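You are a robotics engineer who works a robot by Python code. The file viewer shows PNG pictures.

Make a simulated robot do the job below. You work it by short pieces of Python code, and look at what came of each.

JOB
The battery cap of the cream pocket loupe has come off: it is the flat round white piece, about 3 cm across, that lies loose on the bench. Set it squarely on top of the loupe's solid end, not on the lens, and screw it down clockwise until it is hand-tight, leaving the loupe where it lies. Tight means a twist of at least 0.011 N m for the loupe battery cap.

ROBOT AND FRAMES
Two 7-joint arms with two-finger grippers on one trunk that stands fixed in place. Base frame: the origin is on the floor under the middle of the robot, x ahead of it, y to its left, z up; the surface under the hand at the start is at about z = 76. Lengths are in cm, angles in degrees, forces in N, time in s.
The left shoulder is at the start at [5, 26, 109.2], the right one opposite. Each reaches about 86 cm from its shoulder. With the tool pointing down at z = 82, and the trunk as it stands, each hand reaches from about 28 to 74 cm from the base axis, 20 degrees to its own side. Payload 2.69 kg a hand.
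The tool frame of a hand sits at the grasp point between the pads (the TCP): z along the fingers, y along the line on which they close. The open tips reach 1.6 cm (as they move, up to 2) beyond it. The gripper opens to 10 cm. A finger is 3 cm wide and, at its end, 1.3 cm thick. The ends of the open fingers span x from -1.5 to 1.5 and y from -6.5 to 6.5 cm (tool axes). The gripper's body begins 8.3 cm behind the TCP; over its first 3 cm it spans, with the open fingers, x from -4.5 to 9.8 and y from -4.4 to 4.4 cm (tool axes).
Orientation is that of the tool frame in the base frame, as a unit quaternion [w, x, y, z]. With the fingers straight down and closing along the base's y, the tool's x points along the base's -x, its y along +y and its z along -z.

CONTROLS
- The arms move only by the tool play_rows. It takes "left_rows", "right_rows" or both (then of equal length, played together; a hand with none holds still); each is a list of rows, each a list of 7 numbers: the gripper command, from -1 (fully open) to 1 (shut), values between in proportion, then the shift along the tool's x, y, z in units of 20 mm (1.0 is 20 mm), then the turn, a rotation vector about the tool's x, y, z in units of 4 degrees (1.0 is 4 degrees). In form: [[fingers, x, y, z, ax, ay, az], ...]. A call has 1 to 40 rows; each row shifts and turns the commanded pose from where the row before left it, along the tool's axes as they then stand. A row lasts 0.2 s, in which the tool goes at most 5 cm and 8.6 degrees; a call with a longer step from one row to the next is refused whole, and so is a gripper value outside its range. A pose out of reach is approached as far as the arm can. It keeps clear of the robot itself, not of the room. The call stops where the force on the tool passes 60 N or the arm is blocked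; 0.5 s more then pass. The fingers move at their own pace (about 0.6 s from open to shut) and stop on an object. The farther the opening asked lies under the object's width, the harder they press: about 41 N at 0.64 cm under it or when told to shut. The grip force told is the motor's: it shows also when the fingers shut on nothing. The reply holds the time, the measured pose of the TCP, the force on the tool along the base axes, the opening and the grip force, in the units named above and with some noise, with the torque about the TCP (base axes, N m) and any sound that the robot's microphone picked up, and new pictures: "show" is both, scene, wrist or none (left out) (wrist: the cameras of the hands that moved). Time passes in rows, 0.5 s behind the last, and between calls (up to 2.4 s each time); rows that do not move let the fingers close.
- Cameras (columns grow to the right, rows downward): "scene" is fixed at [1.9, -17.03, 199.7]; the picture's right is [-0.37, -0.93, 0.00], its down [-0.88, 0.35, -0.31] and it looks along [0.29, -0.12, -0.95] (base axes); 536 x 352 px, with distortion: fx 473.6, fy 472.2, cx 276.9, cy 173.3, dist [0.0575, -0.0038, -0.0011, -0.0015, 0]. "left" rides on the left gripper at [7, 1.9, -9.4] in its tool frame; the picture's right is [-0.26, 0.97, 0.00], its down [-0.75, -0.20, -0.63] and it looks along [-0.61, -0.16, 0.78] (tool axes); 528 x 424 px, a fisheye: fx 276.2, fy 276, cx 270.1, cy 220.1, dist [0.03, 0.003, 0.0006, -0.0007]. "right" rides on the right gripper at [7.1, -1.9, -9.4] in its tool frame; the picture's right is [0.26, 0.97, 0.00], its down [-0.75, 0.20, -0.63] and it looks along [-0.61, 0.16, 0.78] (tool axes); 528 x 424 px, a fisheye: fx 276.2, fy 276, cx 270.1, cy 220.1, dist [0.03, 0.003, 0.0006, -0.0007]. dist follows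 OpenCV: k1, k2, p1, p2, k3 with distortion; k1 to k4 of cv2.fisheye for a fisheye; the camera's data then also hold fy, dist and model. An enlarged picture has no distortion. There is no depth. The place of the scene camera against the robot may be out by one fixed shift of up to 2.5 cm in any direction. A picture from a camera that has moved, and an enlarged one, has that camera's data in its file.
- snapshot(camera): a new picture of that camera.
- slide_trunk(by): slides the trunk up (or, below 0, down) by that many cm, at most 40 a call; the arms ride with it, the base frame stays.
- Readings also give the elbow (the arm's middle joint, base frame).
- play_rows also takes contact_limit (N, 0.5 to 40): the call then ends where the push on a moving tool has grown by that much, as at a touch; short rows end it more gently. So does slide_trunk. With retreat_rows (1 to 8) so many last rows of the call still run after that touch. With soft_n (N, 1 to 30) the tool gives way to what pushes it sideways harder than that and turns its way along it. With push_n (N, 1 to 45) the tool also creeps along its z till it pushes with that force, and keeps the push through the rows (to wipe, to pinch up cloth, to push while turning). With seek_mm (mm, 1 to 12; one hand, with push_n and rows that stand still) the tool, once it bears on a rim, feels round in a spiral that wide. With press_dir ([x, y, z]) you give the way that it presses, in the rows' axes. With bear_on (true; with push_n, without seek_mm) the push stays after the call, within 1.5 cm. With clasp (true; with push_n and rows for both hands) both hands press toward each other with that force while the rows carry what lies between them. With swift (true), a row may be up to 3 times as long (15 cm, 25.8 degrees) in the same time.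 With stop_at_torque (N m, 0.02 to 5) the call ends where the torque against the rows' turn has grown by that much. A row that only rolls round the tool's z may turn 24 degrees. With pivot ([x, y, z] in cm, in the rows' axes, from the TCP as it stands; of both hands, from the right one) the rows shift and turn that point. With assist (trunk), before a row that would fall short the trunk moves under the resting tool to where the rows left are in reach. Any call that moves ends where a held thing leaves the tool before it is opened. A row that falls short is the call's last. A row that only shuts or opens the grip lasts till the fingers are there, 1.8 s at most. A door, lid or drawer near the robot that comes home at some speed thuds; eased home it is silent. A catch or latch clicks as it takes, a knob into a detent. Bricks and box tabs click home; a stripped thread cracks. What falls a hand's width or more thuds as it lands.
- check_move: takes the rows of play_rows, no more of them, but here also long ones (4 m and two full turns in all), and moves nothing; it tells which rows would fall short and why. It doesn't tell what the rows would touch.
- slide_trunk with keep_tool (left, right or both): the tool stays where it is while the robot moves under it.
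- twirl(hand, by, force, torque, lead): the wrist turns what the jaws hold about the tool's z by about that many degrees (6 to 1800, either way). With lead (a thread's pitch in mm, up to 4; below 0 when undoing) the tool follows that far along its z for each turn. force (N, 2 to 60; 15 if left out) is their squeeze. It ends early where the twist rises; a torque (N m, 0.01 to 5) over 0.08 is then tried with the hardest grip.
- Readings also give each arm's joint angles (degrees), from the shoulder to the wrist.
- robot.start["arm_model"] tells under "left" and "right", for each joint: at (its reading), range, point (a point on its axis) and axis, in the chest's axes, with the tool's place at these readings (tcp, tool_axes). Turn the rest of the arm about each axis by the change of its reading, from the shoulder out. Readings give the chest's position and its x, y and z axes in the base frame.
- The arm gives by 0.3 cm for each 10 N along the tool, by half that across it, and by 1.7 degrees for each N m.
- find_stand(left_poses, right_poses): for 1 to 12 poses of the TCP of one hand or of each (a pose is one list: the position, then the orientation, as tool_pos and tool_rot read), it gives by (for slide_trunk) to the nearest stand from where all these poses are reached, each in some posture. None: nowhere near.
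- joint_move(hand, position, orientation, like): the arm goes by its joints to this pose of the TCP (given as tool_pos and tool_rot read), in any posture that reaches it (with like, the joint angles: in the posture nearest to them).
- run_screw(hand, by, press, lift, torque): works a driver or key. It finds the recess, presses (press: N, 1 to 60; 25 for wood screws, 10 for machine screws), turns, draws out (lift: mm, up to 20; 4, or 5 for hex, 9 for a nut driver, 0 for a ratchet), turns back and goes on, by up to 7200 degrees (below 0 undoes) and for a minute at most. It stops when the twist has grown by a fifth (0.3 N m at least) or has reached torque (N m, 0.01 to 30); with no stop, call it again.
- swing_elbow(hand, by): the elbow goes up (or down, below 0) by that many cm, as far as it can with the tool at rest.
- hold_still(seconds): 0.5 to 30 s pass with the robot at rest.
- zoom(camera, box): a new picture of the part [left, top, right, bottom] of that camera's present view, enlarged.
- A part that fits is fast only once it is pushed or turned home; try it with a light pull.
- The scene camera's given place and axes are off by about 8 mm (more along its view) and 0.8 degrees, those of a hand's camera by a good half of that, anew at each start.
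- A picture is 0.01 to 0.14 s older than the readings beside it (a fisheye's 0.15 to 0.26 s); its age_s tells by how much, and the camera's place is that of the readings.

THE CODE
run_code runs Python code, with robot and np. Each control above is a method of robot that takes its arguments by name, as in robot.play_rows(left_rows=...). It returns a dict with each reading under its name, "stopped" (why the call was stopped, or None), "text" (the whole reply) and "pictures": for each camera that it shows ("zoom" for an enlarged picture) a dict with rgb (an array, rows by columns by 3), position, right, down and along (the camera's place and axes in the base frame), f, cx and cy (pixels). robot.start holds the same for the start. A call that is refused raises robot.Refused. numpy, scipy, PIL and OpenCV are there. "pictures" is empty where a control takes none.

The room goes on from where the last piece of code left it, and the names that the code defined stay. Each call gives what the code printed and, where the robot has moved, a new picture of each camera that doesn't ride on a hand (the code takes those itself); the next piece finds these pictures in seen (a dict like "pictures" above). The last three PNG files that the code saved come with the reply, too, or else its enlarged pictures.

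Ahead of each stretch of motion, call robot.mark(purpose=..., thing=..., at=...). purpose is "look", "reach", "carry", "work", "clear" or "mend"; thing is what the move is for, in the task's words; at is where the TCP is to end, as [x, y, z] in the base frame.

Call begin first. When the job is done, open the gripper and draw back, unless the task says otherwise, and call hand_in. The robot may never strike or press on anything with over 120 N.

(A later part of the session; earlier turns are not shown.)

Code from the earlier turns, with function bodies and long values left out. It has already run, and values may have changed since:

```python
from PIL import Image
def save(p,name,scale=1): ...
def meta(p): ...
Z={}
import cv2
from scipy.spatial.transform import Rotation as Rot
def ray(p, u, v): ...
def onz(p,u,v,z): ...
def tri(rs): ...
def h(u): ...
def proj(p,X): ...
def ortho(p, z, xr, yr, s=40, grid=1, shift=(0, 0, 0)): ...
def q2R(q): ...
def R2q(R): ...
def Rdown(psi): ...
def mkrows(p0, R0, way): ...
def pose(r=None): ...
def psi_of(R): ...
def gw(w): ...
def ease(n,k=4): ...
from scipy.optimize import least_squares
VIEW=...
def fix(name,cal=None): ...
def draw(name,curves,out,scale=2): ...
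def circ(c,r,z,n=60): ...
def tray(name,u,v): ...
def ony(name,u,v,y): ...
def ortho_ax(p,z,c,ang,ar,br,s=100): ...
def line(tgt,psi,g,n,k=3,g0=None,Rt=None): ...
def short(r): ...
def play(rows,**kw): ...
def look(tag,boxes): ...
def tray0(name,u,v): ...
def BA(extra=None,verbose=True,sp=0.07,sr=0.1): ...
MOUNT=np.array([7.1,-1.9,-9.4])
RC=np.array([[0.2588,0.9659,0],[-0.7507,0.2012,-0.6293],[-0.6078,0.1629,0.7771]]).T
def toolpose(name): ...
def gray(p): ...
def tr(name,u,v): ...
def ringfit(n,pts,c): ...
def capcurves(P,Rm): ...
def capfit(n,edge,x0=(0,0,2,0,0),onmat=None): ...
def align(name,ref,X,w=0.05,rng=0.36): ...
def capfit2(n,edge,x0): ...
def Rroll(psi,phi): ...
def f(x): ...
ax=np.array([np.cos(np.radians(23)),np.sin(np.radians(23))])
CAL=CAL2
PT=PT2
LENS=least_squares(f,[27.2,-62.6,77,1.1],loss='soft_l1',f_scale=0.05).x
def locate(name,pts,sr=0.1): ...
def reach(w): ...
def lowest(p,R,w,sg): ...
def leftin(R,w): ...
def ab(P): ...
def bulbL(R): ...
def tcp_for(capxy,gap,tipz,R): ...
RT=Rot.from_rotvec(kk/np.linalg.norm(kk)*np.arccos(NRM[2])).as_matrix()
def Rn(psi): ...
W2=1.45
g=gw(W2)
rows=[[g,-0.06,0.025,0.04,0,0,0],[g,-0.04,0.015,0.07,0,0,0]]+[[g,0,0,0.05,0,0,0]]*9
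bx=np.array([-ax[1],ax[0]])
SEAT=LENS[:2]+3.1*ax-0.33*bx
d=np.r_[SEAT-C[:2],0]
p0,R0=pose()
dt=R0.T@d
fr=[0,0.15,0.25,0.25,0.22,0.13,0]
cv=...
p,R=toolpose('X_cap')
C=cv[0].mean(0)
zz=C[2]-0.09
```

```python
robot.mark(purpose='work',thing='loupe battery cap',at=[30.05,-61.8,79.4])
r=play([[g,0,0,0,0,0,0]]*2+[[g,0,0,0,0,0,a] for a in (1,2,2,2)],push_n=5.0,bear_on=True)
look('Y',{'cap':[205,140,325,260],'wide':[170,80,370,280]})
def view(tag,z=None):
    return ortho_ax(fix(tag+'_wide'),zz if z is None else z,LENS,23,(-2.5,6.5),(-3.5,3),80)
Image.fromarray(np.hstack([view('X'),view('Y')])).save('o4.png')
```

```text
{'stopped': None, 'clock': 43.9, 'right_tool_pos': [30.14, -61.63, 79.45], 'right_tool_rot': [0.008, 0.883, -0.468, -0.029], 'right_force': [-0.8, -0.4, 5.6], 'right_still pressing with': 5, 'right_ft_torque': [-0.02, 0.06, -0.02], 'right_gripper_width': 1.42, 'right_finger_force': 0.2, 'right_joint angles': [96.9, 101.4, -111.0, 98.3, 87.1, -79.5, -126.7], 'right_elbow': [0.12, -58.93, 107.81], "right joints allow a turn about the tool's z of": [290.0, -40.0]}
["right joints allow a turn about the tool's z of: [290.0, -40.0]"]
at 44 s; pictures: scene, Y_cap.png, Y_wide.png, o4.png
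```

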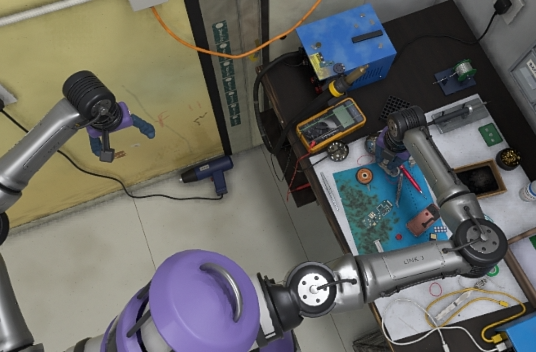

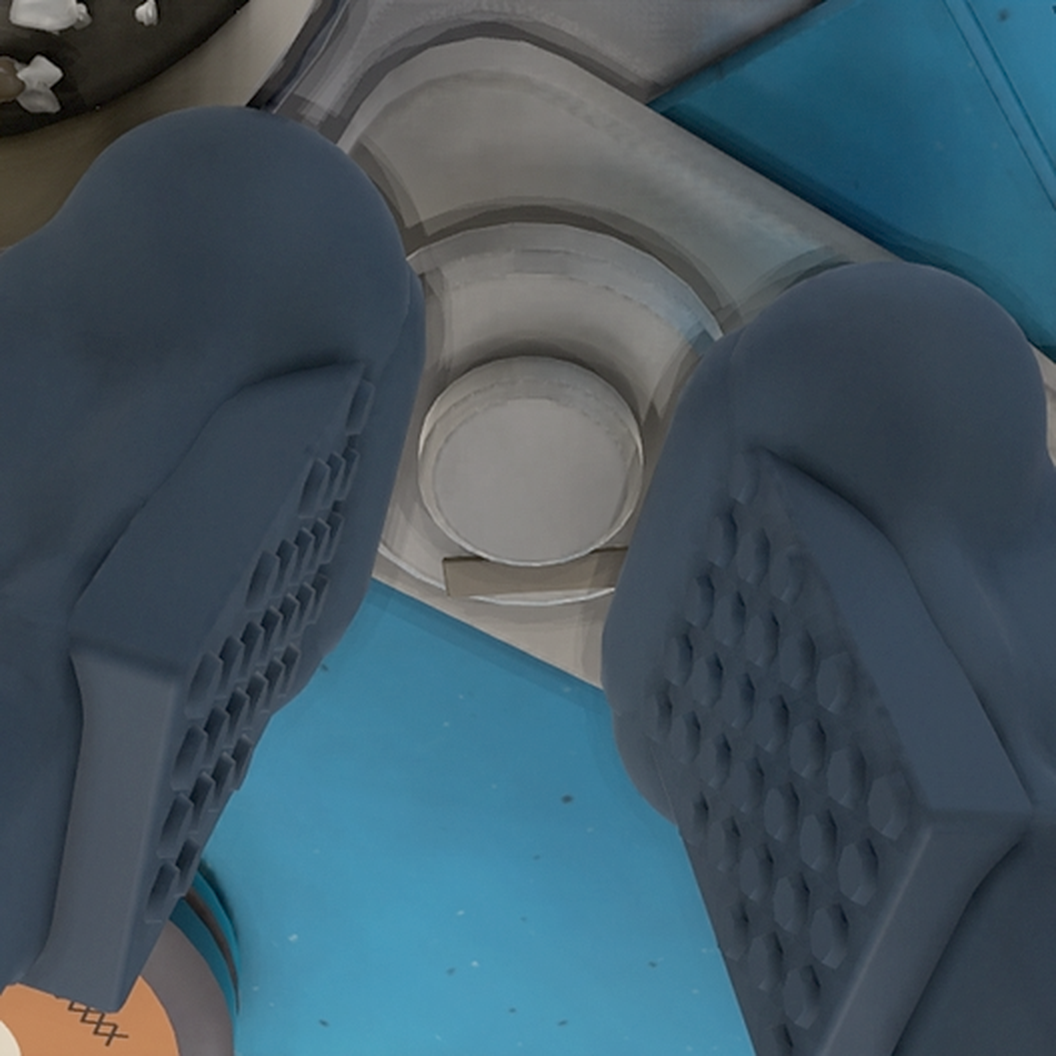

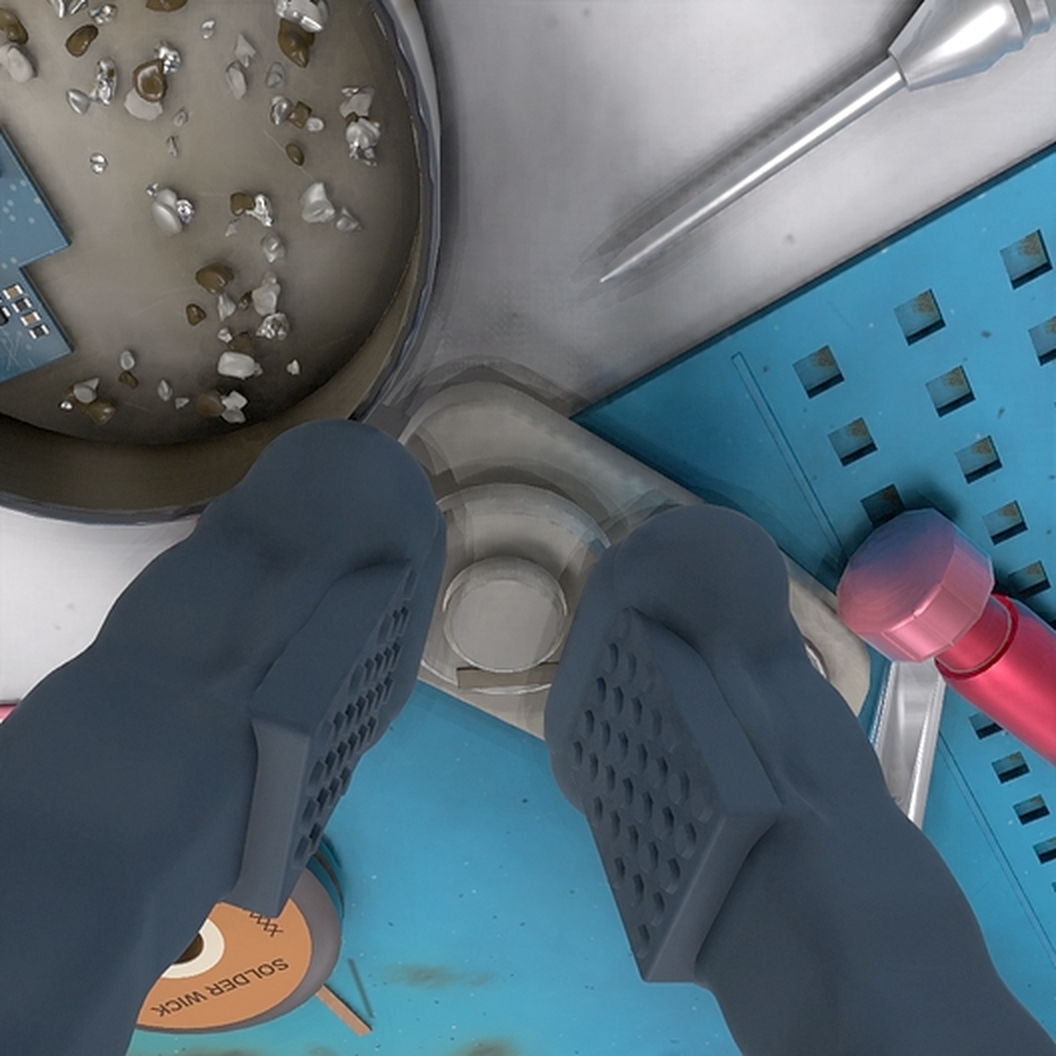

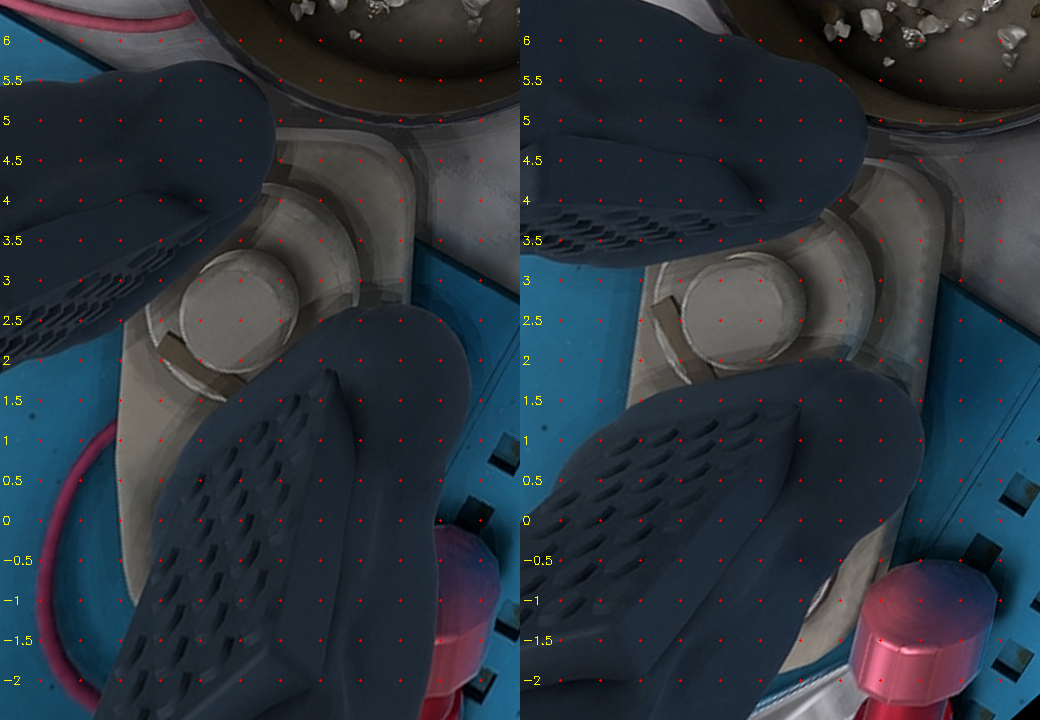

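```python
locate('Y_wide',{'needle':(601,280),'s9':(789,238),'pebble':(293,367),'groove':(737,354),'q1':(792,364),'q2':(827,345),'q3':(845,379),'q4':(811,398)})
def edge_head(n,pts,z):
    P=np.array([onz(fix(n),h(u),h(v),z) for u,v in pts]);q=ab(P)
    d=P[0]-P[-1];return round(np.degrees(np.arctan2(d[1],d[0])),1),q.round(2).tolist()
print('X left',edge_head('X_cap',[(372,592),(515,746)],zz))
print('X right',edge_head('X_cap',[(730,130),(815,268)],zz-0.65))
print('Y left',edge_head('Y_cap',[(374,578),(602,688)],zz))
print('Y right',edge_head('Y_cap',[(590,72),(895,258)],zz-0.6))
print('T left',edge_head('T_cap',[(280,477),(455,718)],zz))
print('T right',edge_head('T_cap',[(750,30),(870,272)],zz-0.6))
x,cv=capfit('Y_cap',{0:[(525,222),(430,246),(630,244),(710,323)],1:[(525,251),(630,277),(530,605),(400,564)],2:[(525,273),(630,304)],3:[(530,355),(460,380),(608,384)],4:[(418,466),(643,466),(531,565),(531,383)]},(0,0,2.6,0,0))
print(ab(cv[0].mean(0)))
Image.fromarray(np.hstack([view('X'),view('Y')])).save('o4.png')
z=robot.zoom(camera='scene',box=[360,135,430,195]);save(z['pictures']['zoom'],'Y_sc.png',2)
```

```text
Y_wide [ 0.32  0.04 -0.17  0.02 -0.05  0.26] [-5.1  4.1 -4.5 -1.   2.  10.1 -1.1  1.9  0.2 -0.1 -0.  -1.3  1.3 -1.7
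  1.3 -0.7]
X left (np.float64(19.9), [[2.41, 1.45], [0.77, 1.54]])
X right (np.float64(17.7), [[3.44, -2.07], [2.36, -1.97]])
Y left (np.float64(15.6), [[3.47, 1.21], [1.74, 1.43]])
Y right (np.float64(15.4), [[3.63, -2.21], [1.43, -1.92]])
T left (np.float64(19.7), [[2.95, 1.42], [0.9, 1.54]])
T right (np.float64(19.0), [[3.7, -2.04], [2.05, -1.92]])
Y_cap in tool [-0.04  0.14  2.61] [-0.5  1.6] rms 0.017 base [ 30.25 -61.66  76.79]
[-0.04 -1.11  2.53] [-0.04  1.38  2.51]
[-0.05 -1.11  2.24] [-0.05  1.38  2.22]
[ 3.10893032 -0.33750175]
at 44 s; pictures: o4.png, Y_sc.png
```

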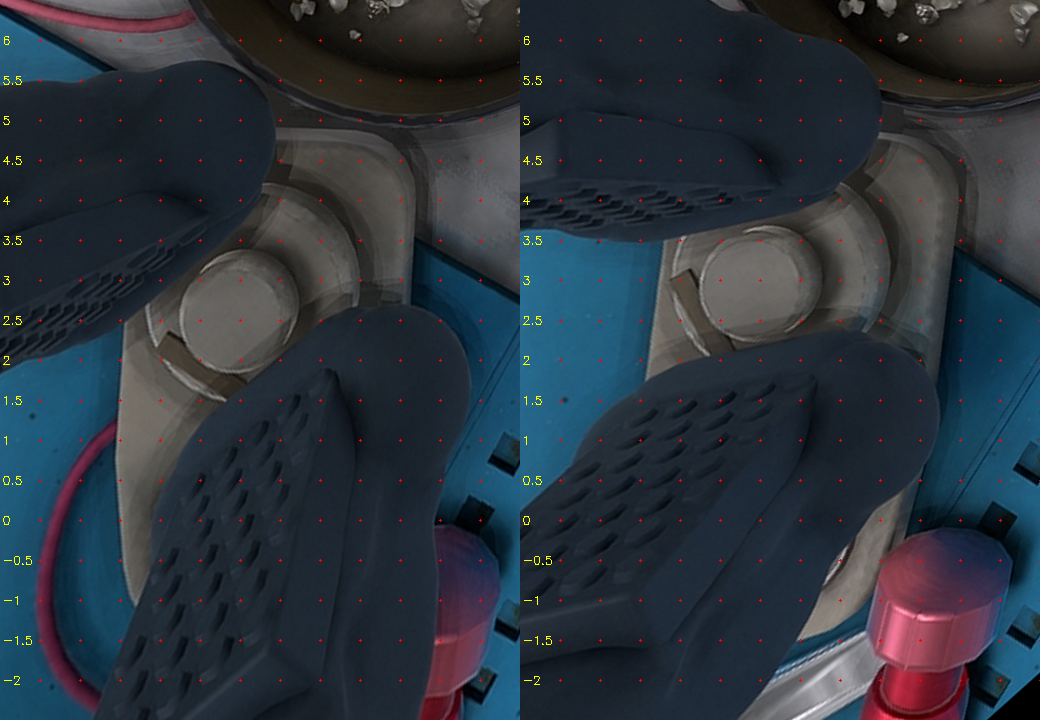

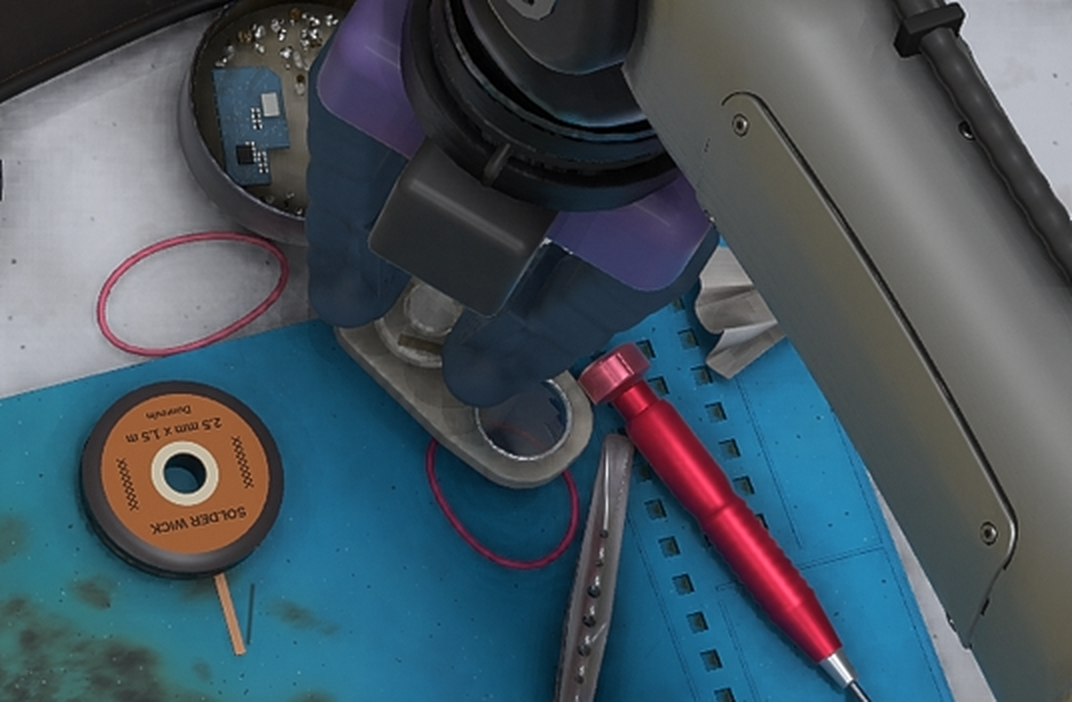

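```python
def locate2(name,pts):
    v=VIEW[name];cal={'hand':CAL['hand'],'S':CAL['S'],'v':{}}
    pz=Z[name];Rc=np.array([pz['right'],pz['down'],pz['along']]).T;Rt=Rc@RC.T;tp=np.array(pz['position'])-Rt@MOUNT
    def E(x):
        dR=Rot.from_rotvec(Rt[:,2]*x[6],degrees=True)
        dp=dR.apply(np.array(pz['position'])-tp)-(np.array(pz['position'])-tp)
        return np.r_[x[:3]+dp,(Rot.from_rotvec(x[3:6],degrees=True)*dR).as_rotvec(degrees=True)]
    def f(x):
        cal['v'][v]=E(x);p=fix(name,cal)
        return np.r_[np.ravel([proj(p,PT[k])[0]-[h(u),h(w)] for k,(u,w) in pts.items()]),x[:3]/0.15,x[3:6]/0.1,x[6]/5]
    s=least_squares(f,np.zeros(7),loss='soft_l1');CAL['v'][v]=E(s.x);print(name,s.x.round(2),np.round(s.fun[:-7],1))
locate2('Y_wide',{'needle':(601,280),'s9':(789,238),'pebble':(293,367),'groove':(737,354),'q1':(792,364),'q2':(827,345),'q3':(845,379),'q4':(811,398)})
print('Y left',edge_head('Y_cap',[(374,578),(602,688)],zz))
print('Y right',edge_head('Y_cap',[(590,72),(895,258)],zz-0.6))
Z['Y_sc']=z['pictures']['zoom'];VIEW['Y_sc']='S'
Image.fromarray(np.hstack([ortho_ax(fix(n),76.9,LENS,23,(-2.5,6.5),(-3.5,3),80) for n in ('z3','Y_sc')])).save('o4.png')
```

```text
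Y_wide [ 0.17  0.01 -0.12 -0.01  0.   -0.   -2.97] [-2.1 -0.3 -1.4 -0.8  1.5 -0.6 -0.6  1.1  0.3  0.4  0.3 -0.   0.7  0.
  0.3  0.3]
Y left (np.float64(18.3), [[3.25, 1.31], [1.5, 1.46]])
Y right (np.float64(18.2), [[3.57, -2.11], [1.35, -1.92]])
at 44 s; pictures: o4.png
```

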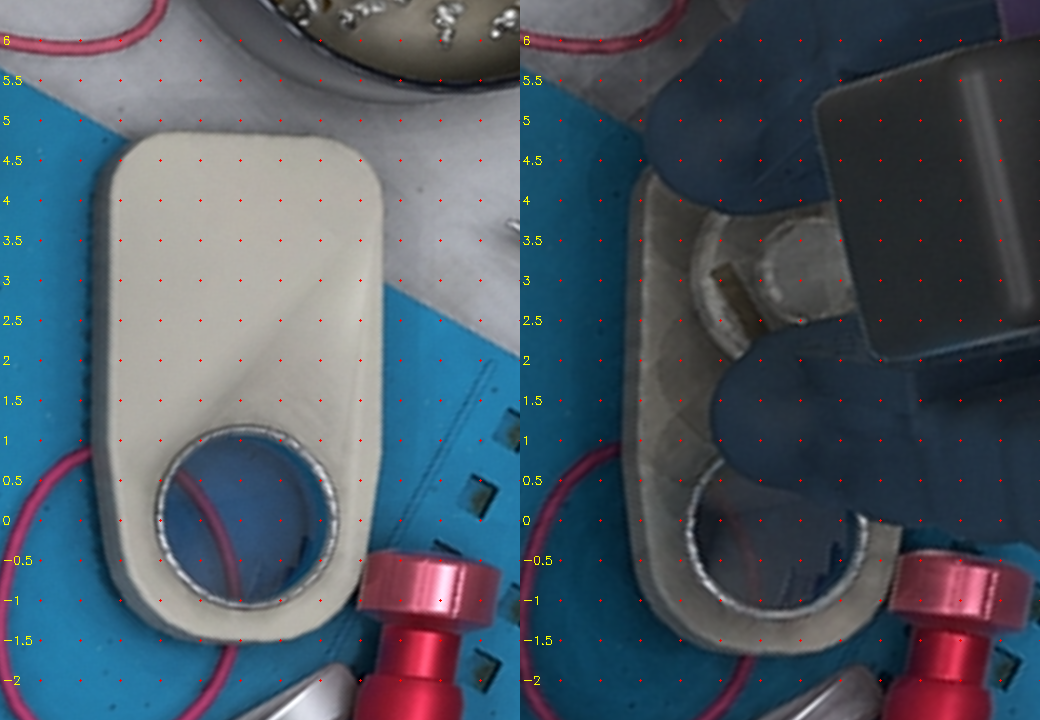

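```python
def scene_view(tag):
    Z[tag+'_sc']=robot.zoom(camera='scene',box=[360,135,430,195])['pictures']['zoom'];VIEW[tag+'_sc']='S'
    return ortho_ax(fix(tag+'_sc'),76.9,LENS,23,(-2.5,6.5),(-3.5,3),80)
def turn(tag,rows,**kw):
    r=play([[g,0,0,0,0,0,a] for a in rows],**kw)
    print('psi',round(psi_of(RT.T@pose()[1]),1))
    look(tag,{'cap':[205,140,325,260],'wide':[170,80,370,280]})
    Image.fromarray(np.hstack([scene_view(tag),view(tag)])).save('o4.png')
turn('a1',[1,2,2,2,2,2,2,2,2,1,0],push_n=5.0,bear_on=True,stop_at_torque=0.02)
```

```text
{'stopped': None, 'clock': 46.2, 'right_tool_pos': [30.11, -61.67, 79.44], 'right_tool_rot': [-0.025, -0.438, 0.898, 0.016], 'right_force': [-0.4, -1.6, 5.4], 'right_still pressing with': 5, 'right_ft_torque': [-0.03, 0.04, -0.03], 'right_gripper_width': 1.42, 'right_finger_force': 0.1, 'right_joint angles': [92.2, 101.1, -107.2, 98.4, 87.6, -78.5, -54.4], 'right_elbow': [0.6, -58.68, 108.11], "right joints allow a turn about the tool's z of": [220.0, -110.0]}
["right joints allow a turn about the tool's z of: [220.0, -110.0]"]
psi -52.0
at 46 s; pictures: scene, a1_cap.png, a1_wide.png, o4.png
```

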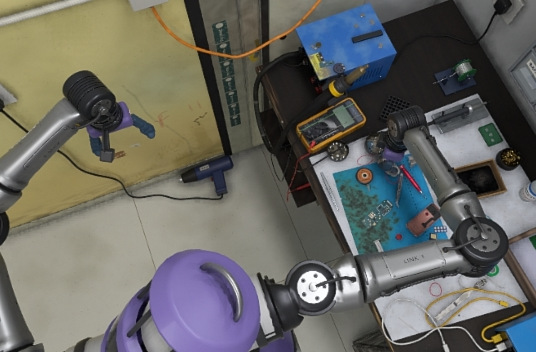

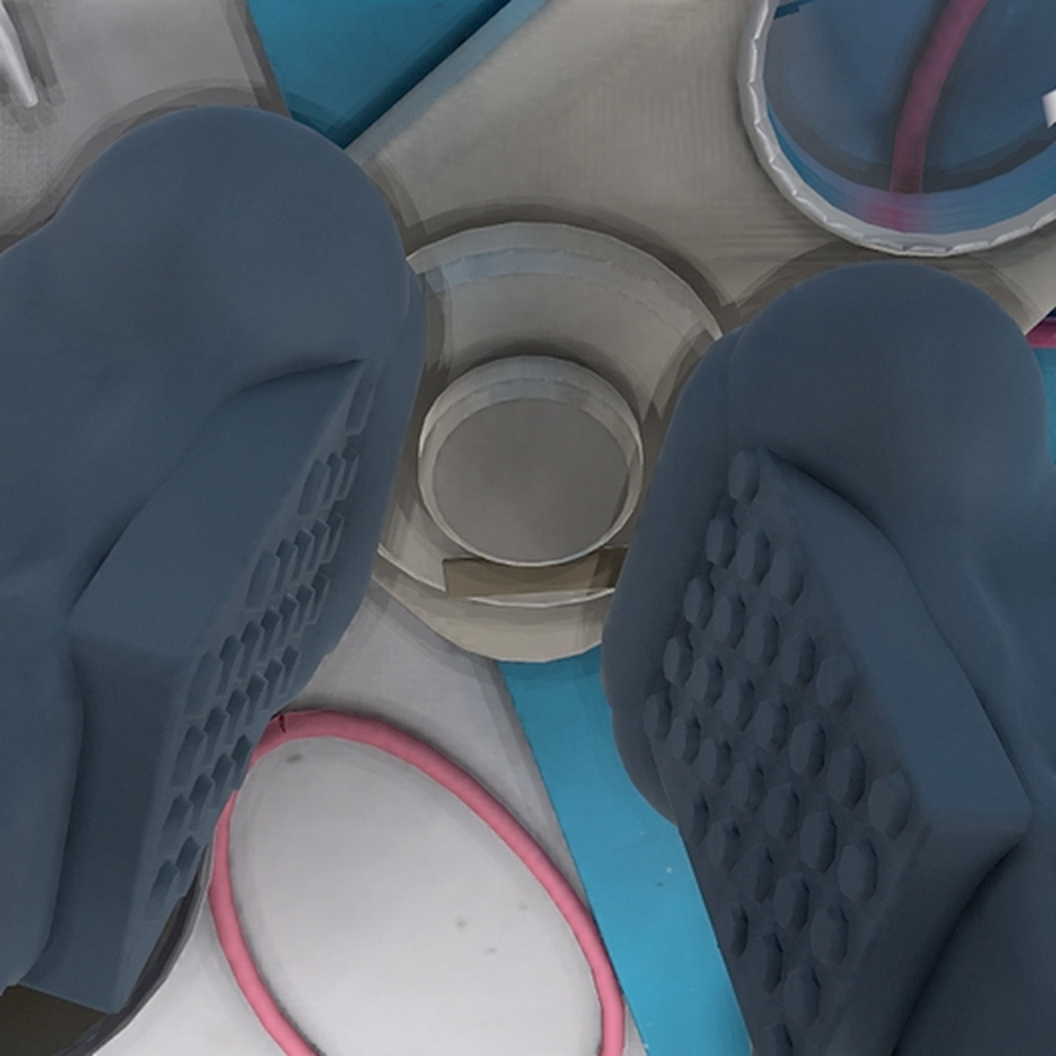

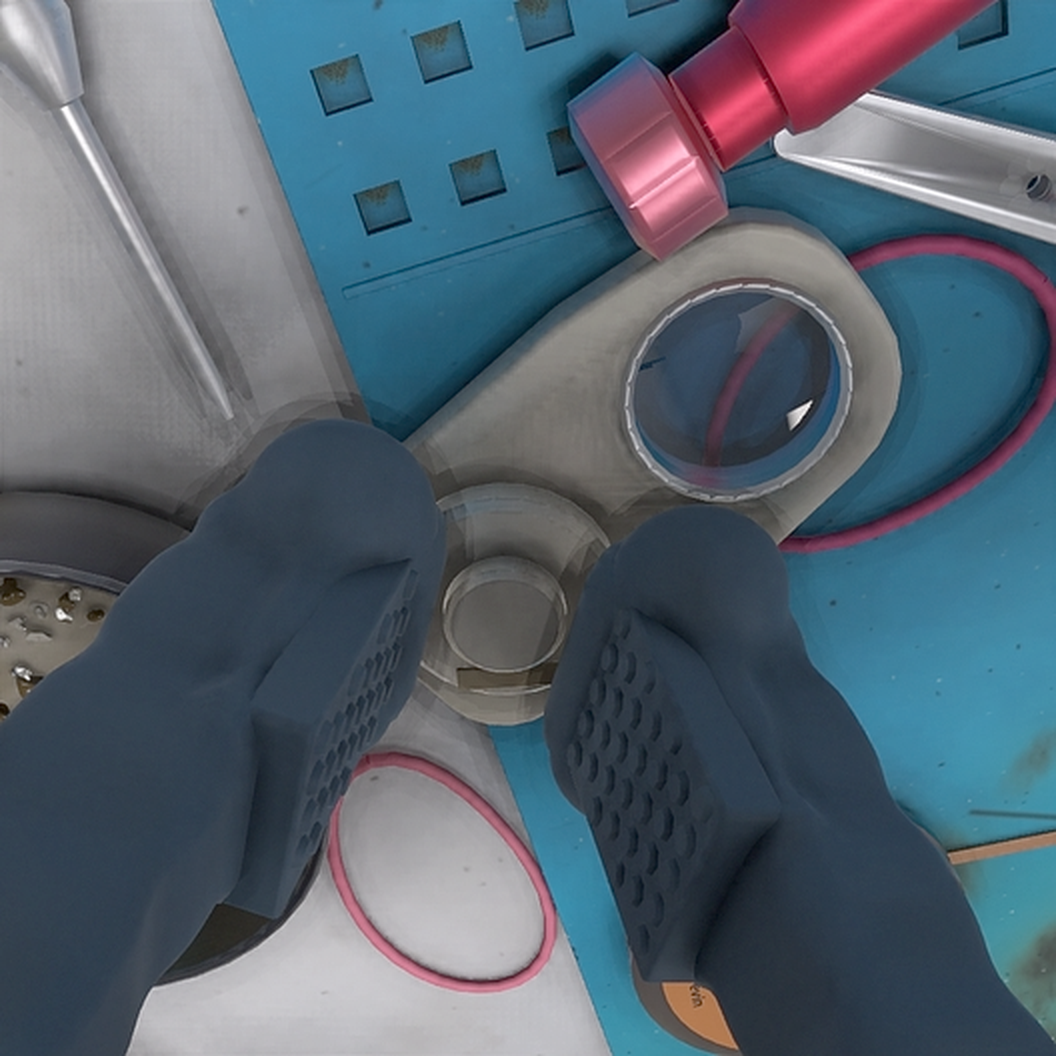

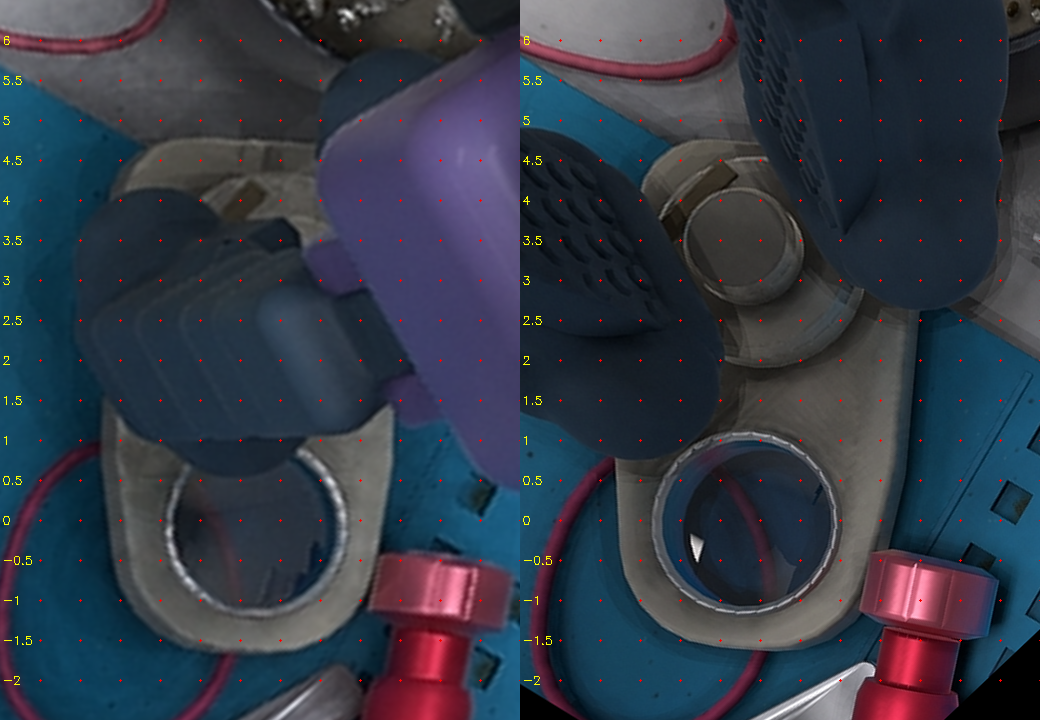

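```python
turn('a2',[1]+[2]*12+[1,0],push_n=5.0,bear_on=True,stop_at_torque=0.02)
```

```text
{'stopped': 'stopped in row 12 (right hand): the torque grew by the amount asked; the commanded pose is now the measured one', 'clock': 49.2, 'right_tool_pos': [29.95, -61.82, 79.55], 'right_tool_rot': [-0.029, 0.256, 0.966, -0.002], 'right_force': [1.8, 0.9, 1.6], 'right_ft_torque': [0.01, -0.07, 0.02], 'right_gripper_width': 1.42, 'right_finger_force': 0.1, 'right_joint angles': [86.6, 101.0, -102.7, 98.5, 88.7, -77.3, 27.2], 'right_elbow': [0.69, -58.69, 108.71], "right joints allow a turn about the tool's z of": [140.0, -200.0]}
["right joints allow a turn about the tool's z of: [140.0, -200.0]", 'stopped in row 12 (right hand): the torque grew by the amount asked; the commanded pose is now the measured one']
psi 29.7
at 49 s; pictures: scene, a2_cap.png, a2_wide.png, o4.png
```

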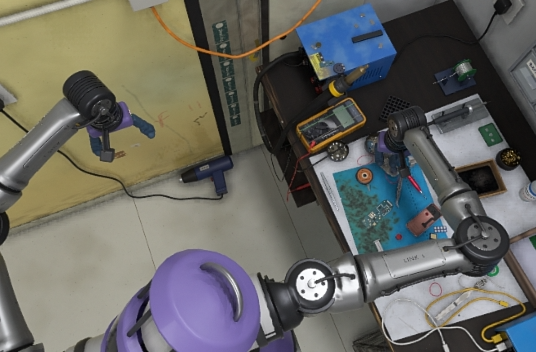

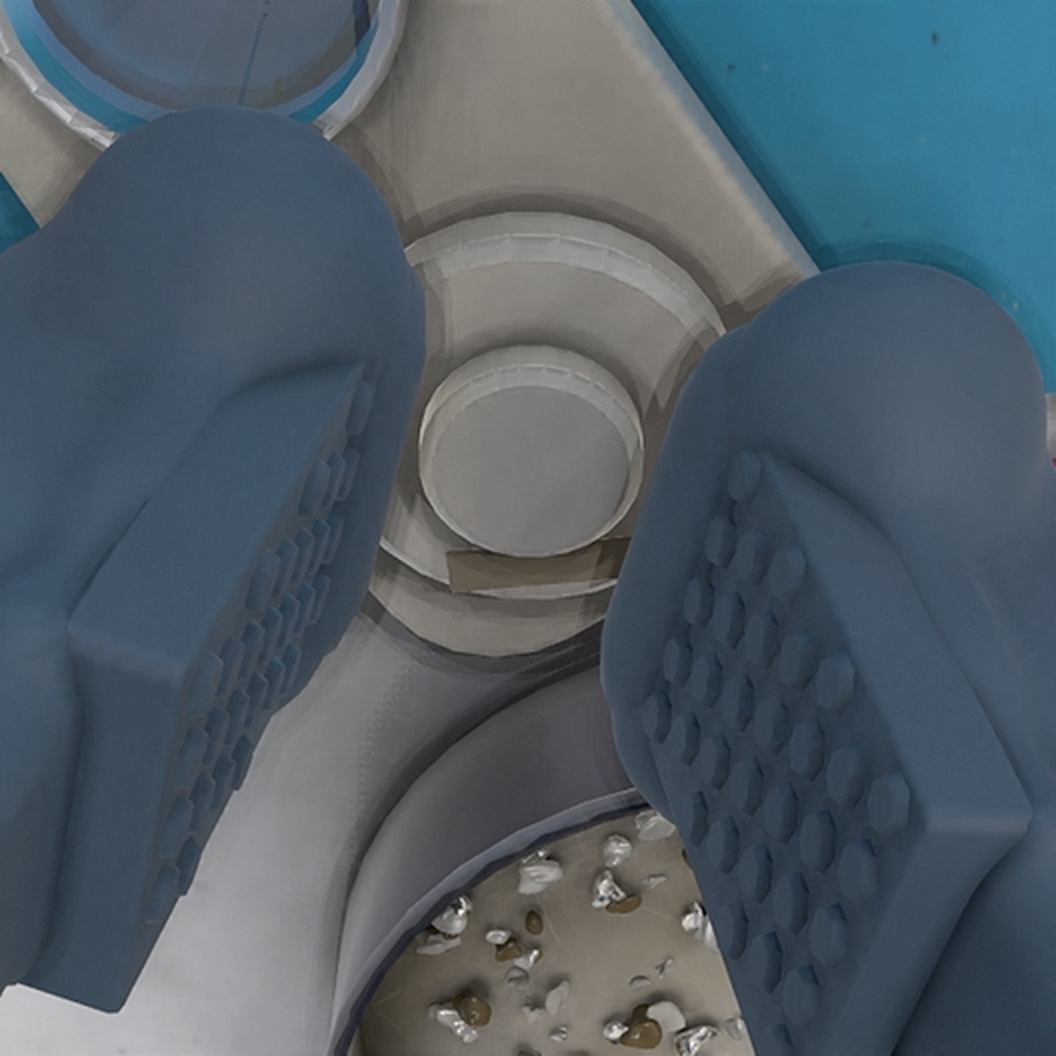

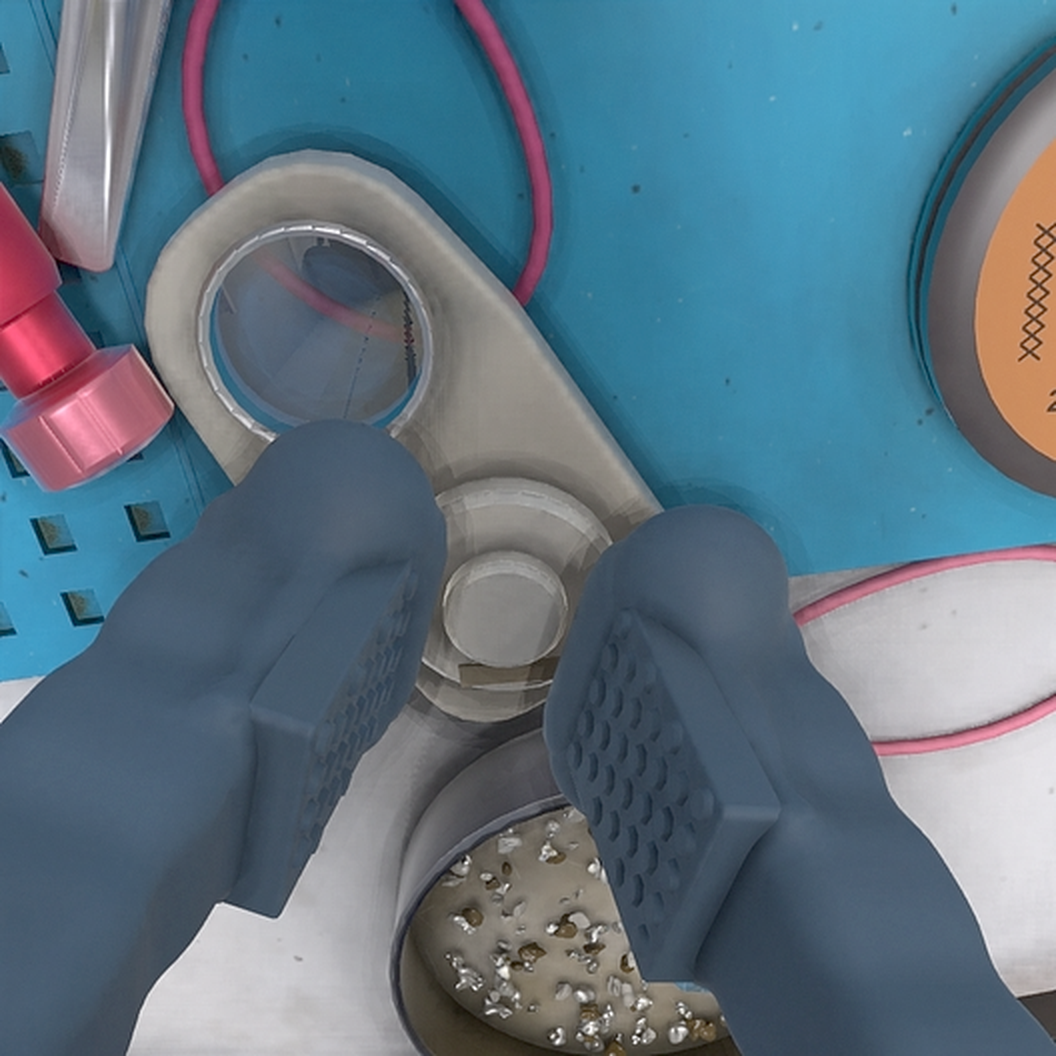

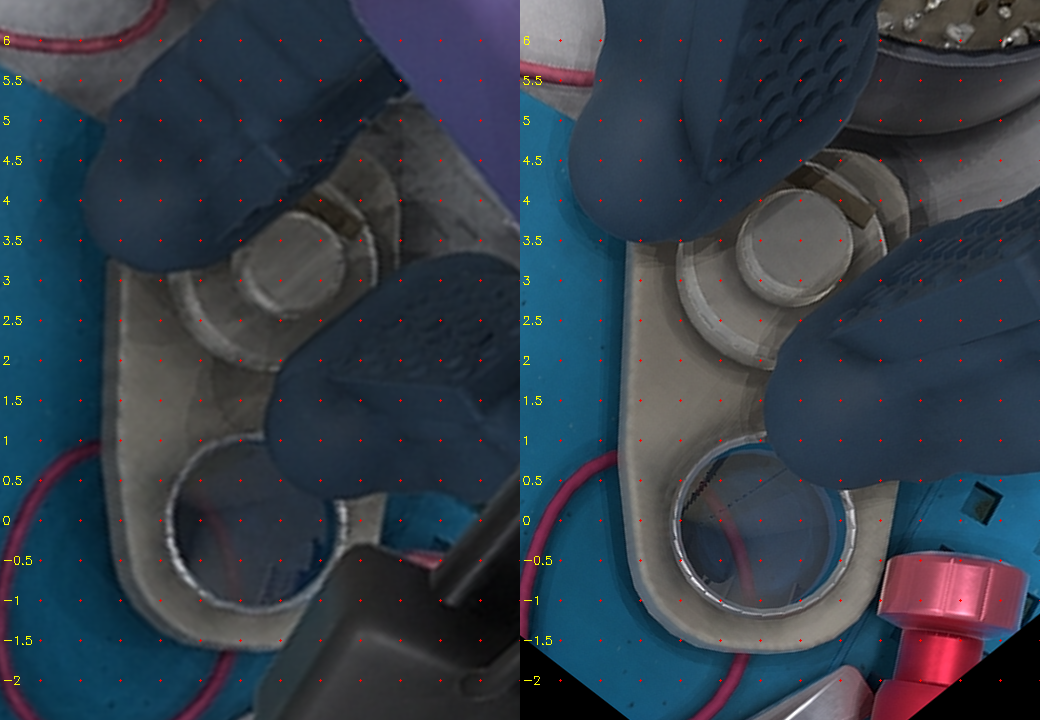

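```python
turn('a3',[0,0,1,1.5,1.5,0],push_n=5.0,bear_on=True)
```

```text
{'stopped': None, 'clock': 50.5, 'right_tool_pos': [29.88, -61.67, 79.48], 'right_tool_rot': [-0.031, 0.386, 0.922, -0.006], 'right_force': [-1.8, 2.6, 5.3], 'right_still pressing with': 5, 'right_ft_torque': [0.08, -0.05, 0.05], 'right_gripper_width': 1.42, 'right_finger_force': 0.1, 'right_joint angles': [85.6, 100.9, -102.0, 98.5, 89.1, -77.3, 42.9], 'right_elbow': [0.64, -58.81, 108.98], "right joints allow a turn about the tool's z of": [120.0, -210.0]}
["right joints allow a turn about the tool's z of: [120.0, -210.0]"]
psi 45.4
at 51 s; pictures: scene, a3_cap.png, a3_wide.png, o4.png
```

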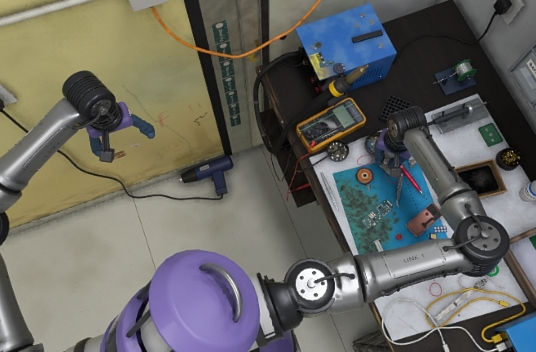

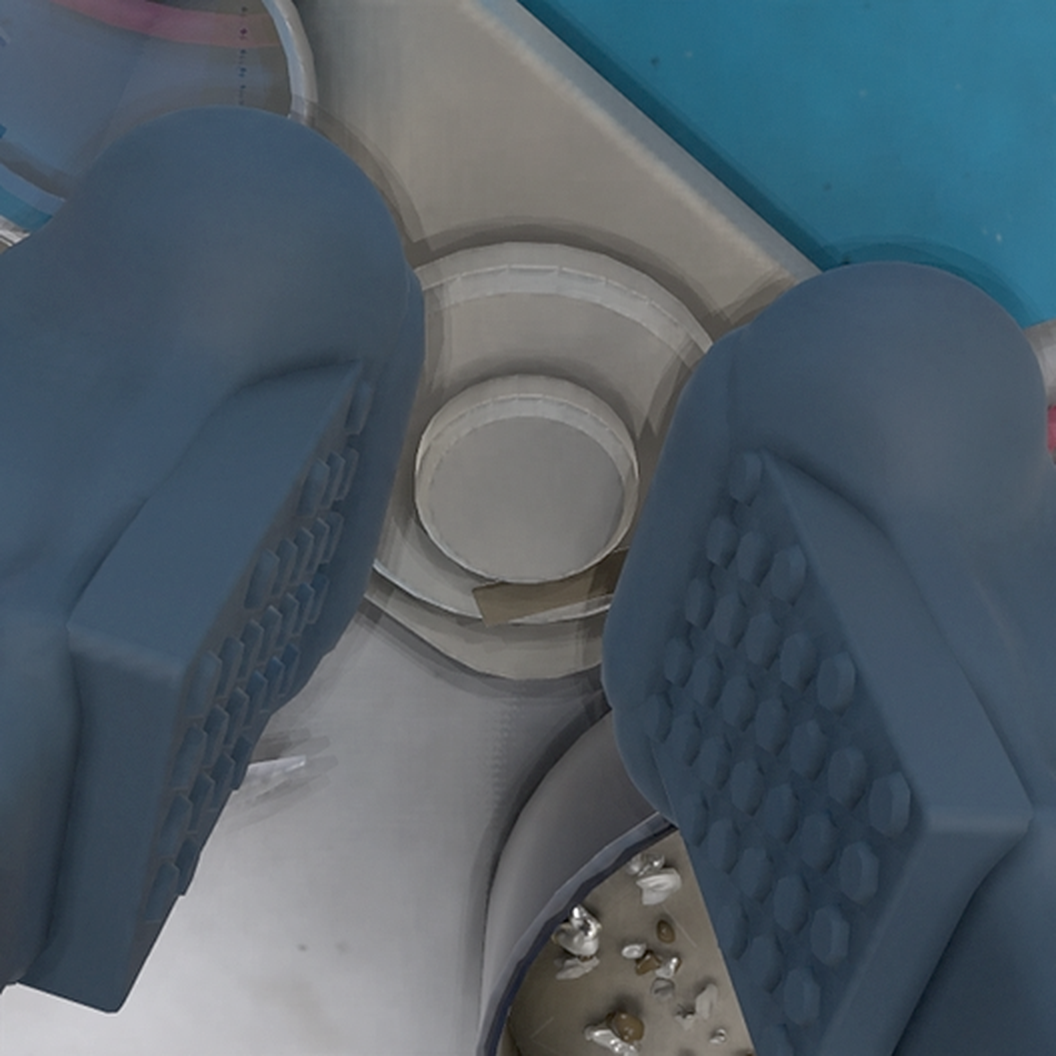

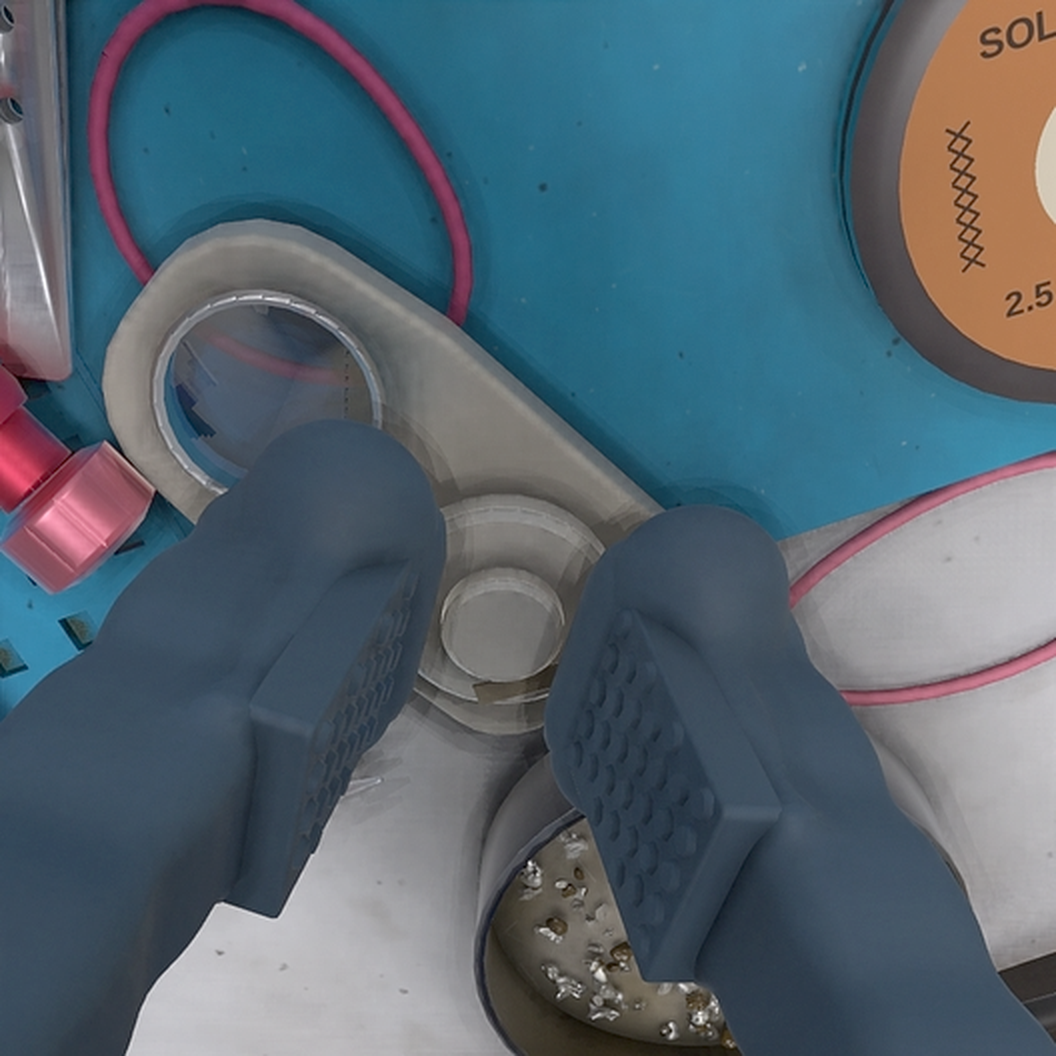

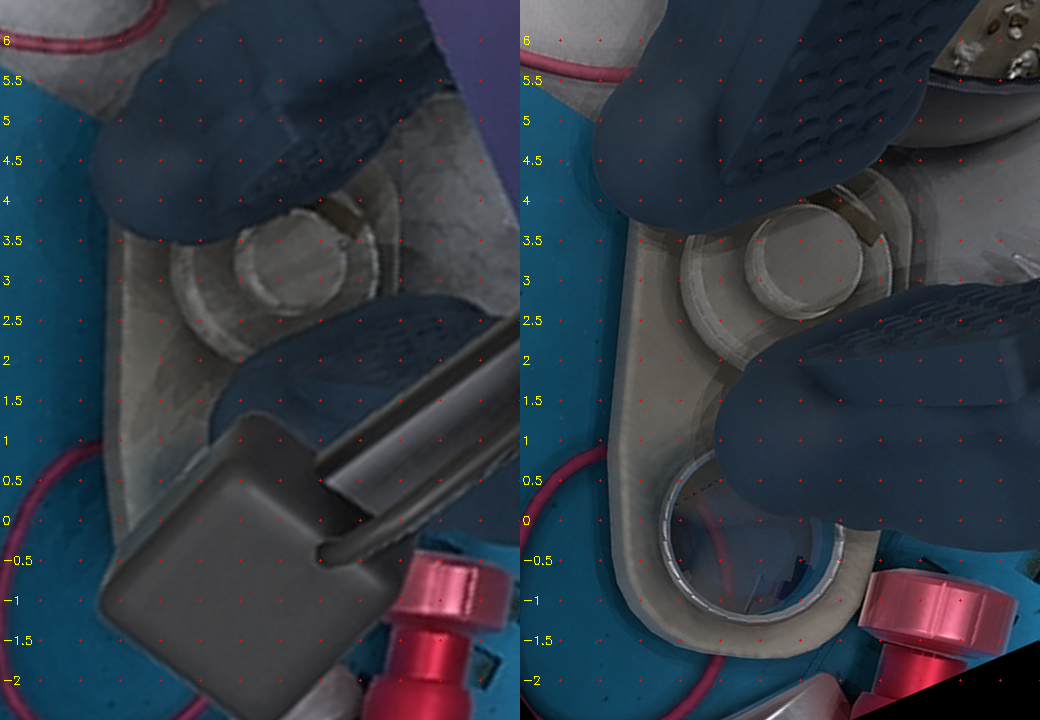

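```python
Z['a3_big']=robot.zoom(camera='right',box=[232,150,296,214])['pictures']['zoom'];VIEW['a3_big']='a3'
im=np.asarray(Z['a3_big']['rgb']).astype(float)/255
Image.fromarray((np.clip(im*1.4,0,1)**0.8*255).astype(np.uint8)).resize((1056,1056),Image.LANCZOS).save('a3_big.png')
tiles=[]
for n,y0 in [('W_cap',212),('X_cap',221),('Y_cap',222),('a1_cap',222),('a2_cap',211),('a3_cap',242)]:
    im=cv2.resize(np.asarray(Z[n]['rgb']).astype(np.uint8),None,fx=2,fy=2,interpolation=cv2.INTER_CUBIC)
    t=im[y0-35:y0+75,430:640].astype(float);t=np.clip((t-30)*1.9,0,255).astype(np.uint8)
    t=cv2.resize(t,None,fx=2.5,fy=2.5,interpolation=cv2.INTER_CUBIC);cv2.putText(t,n,(5,20),0,0.7,(255,0,0),2);tiles.append(t)
Image.fromarray(np.vstack([np.hstack(tiles[i:i+2]) for i in (0,2,4)])).save('rims.png')
x,cv=capfit('a3_cap',{1:[(520,267),(630,293),(530,623),(400,580)],2:[(520,291),(630,322)],3:[(527,374),(455,400),(603,402)],4:[(415,484),(638,484),(527,583),(527,394)],5:[(428,497),(624,497),(527,416)]},(0,0,2.6,0,0))
x,cv=capfit('a2_cap',{1:[(520,235),(630,260),(530,599),(400,555)],2:[(520,261),(630,291)],3:[(530,345),(458,371),(606,373)],4:[(419,455),(644,455),(531,556),(531,365)],5:[(432,468),(630,468),(531,387)]},(0,0,2.6,0,0))
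ims=[ortho_ax(fix(n),76.9,LENS,23,(-2,6),(-3,2.5),70) for n in ('Y_sc','a2_sc','a3_sc')]
Image.fromarray(np.hstack(ims)).save('o4.png')
```

```text
a3_cap in tool [-0.2   0.17  2.63] [-3.4  0.3] rms 0.015 base [ 30.13 -61.54  76.9 ]
[-0.2  -1.08  2.62] [-0.2   1.41  2.47]
[-0.2  -1.09  2.33] [-0.2   1.39  2.18]
a2_cap in tool [-0.02  0.14  2.65] [-2.6 -0.1] rms 0.015 base [ 30.17 -61.47  76.96]
[-0.02 -1.11  2.62] [-0.02  1.38  2.51]
[-0.02 -1.12  2.33] [-0.02  1.37  2.22]
at 51 s; pictures: a3_big.png, rims.png, o4.png
```

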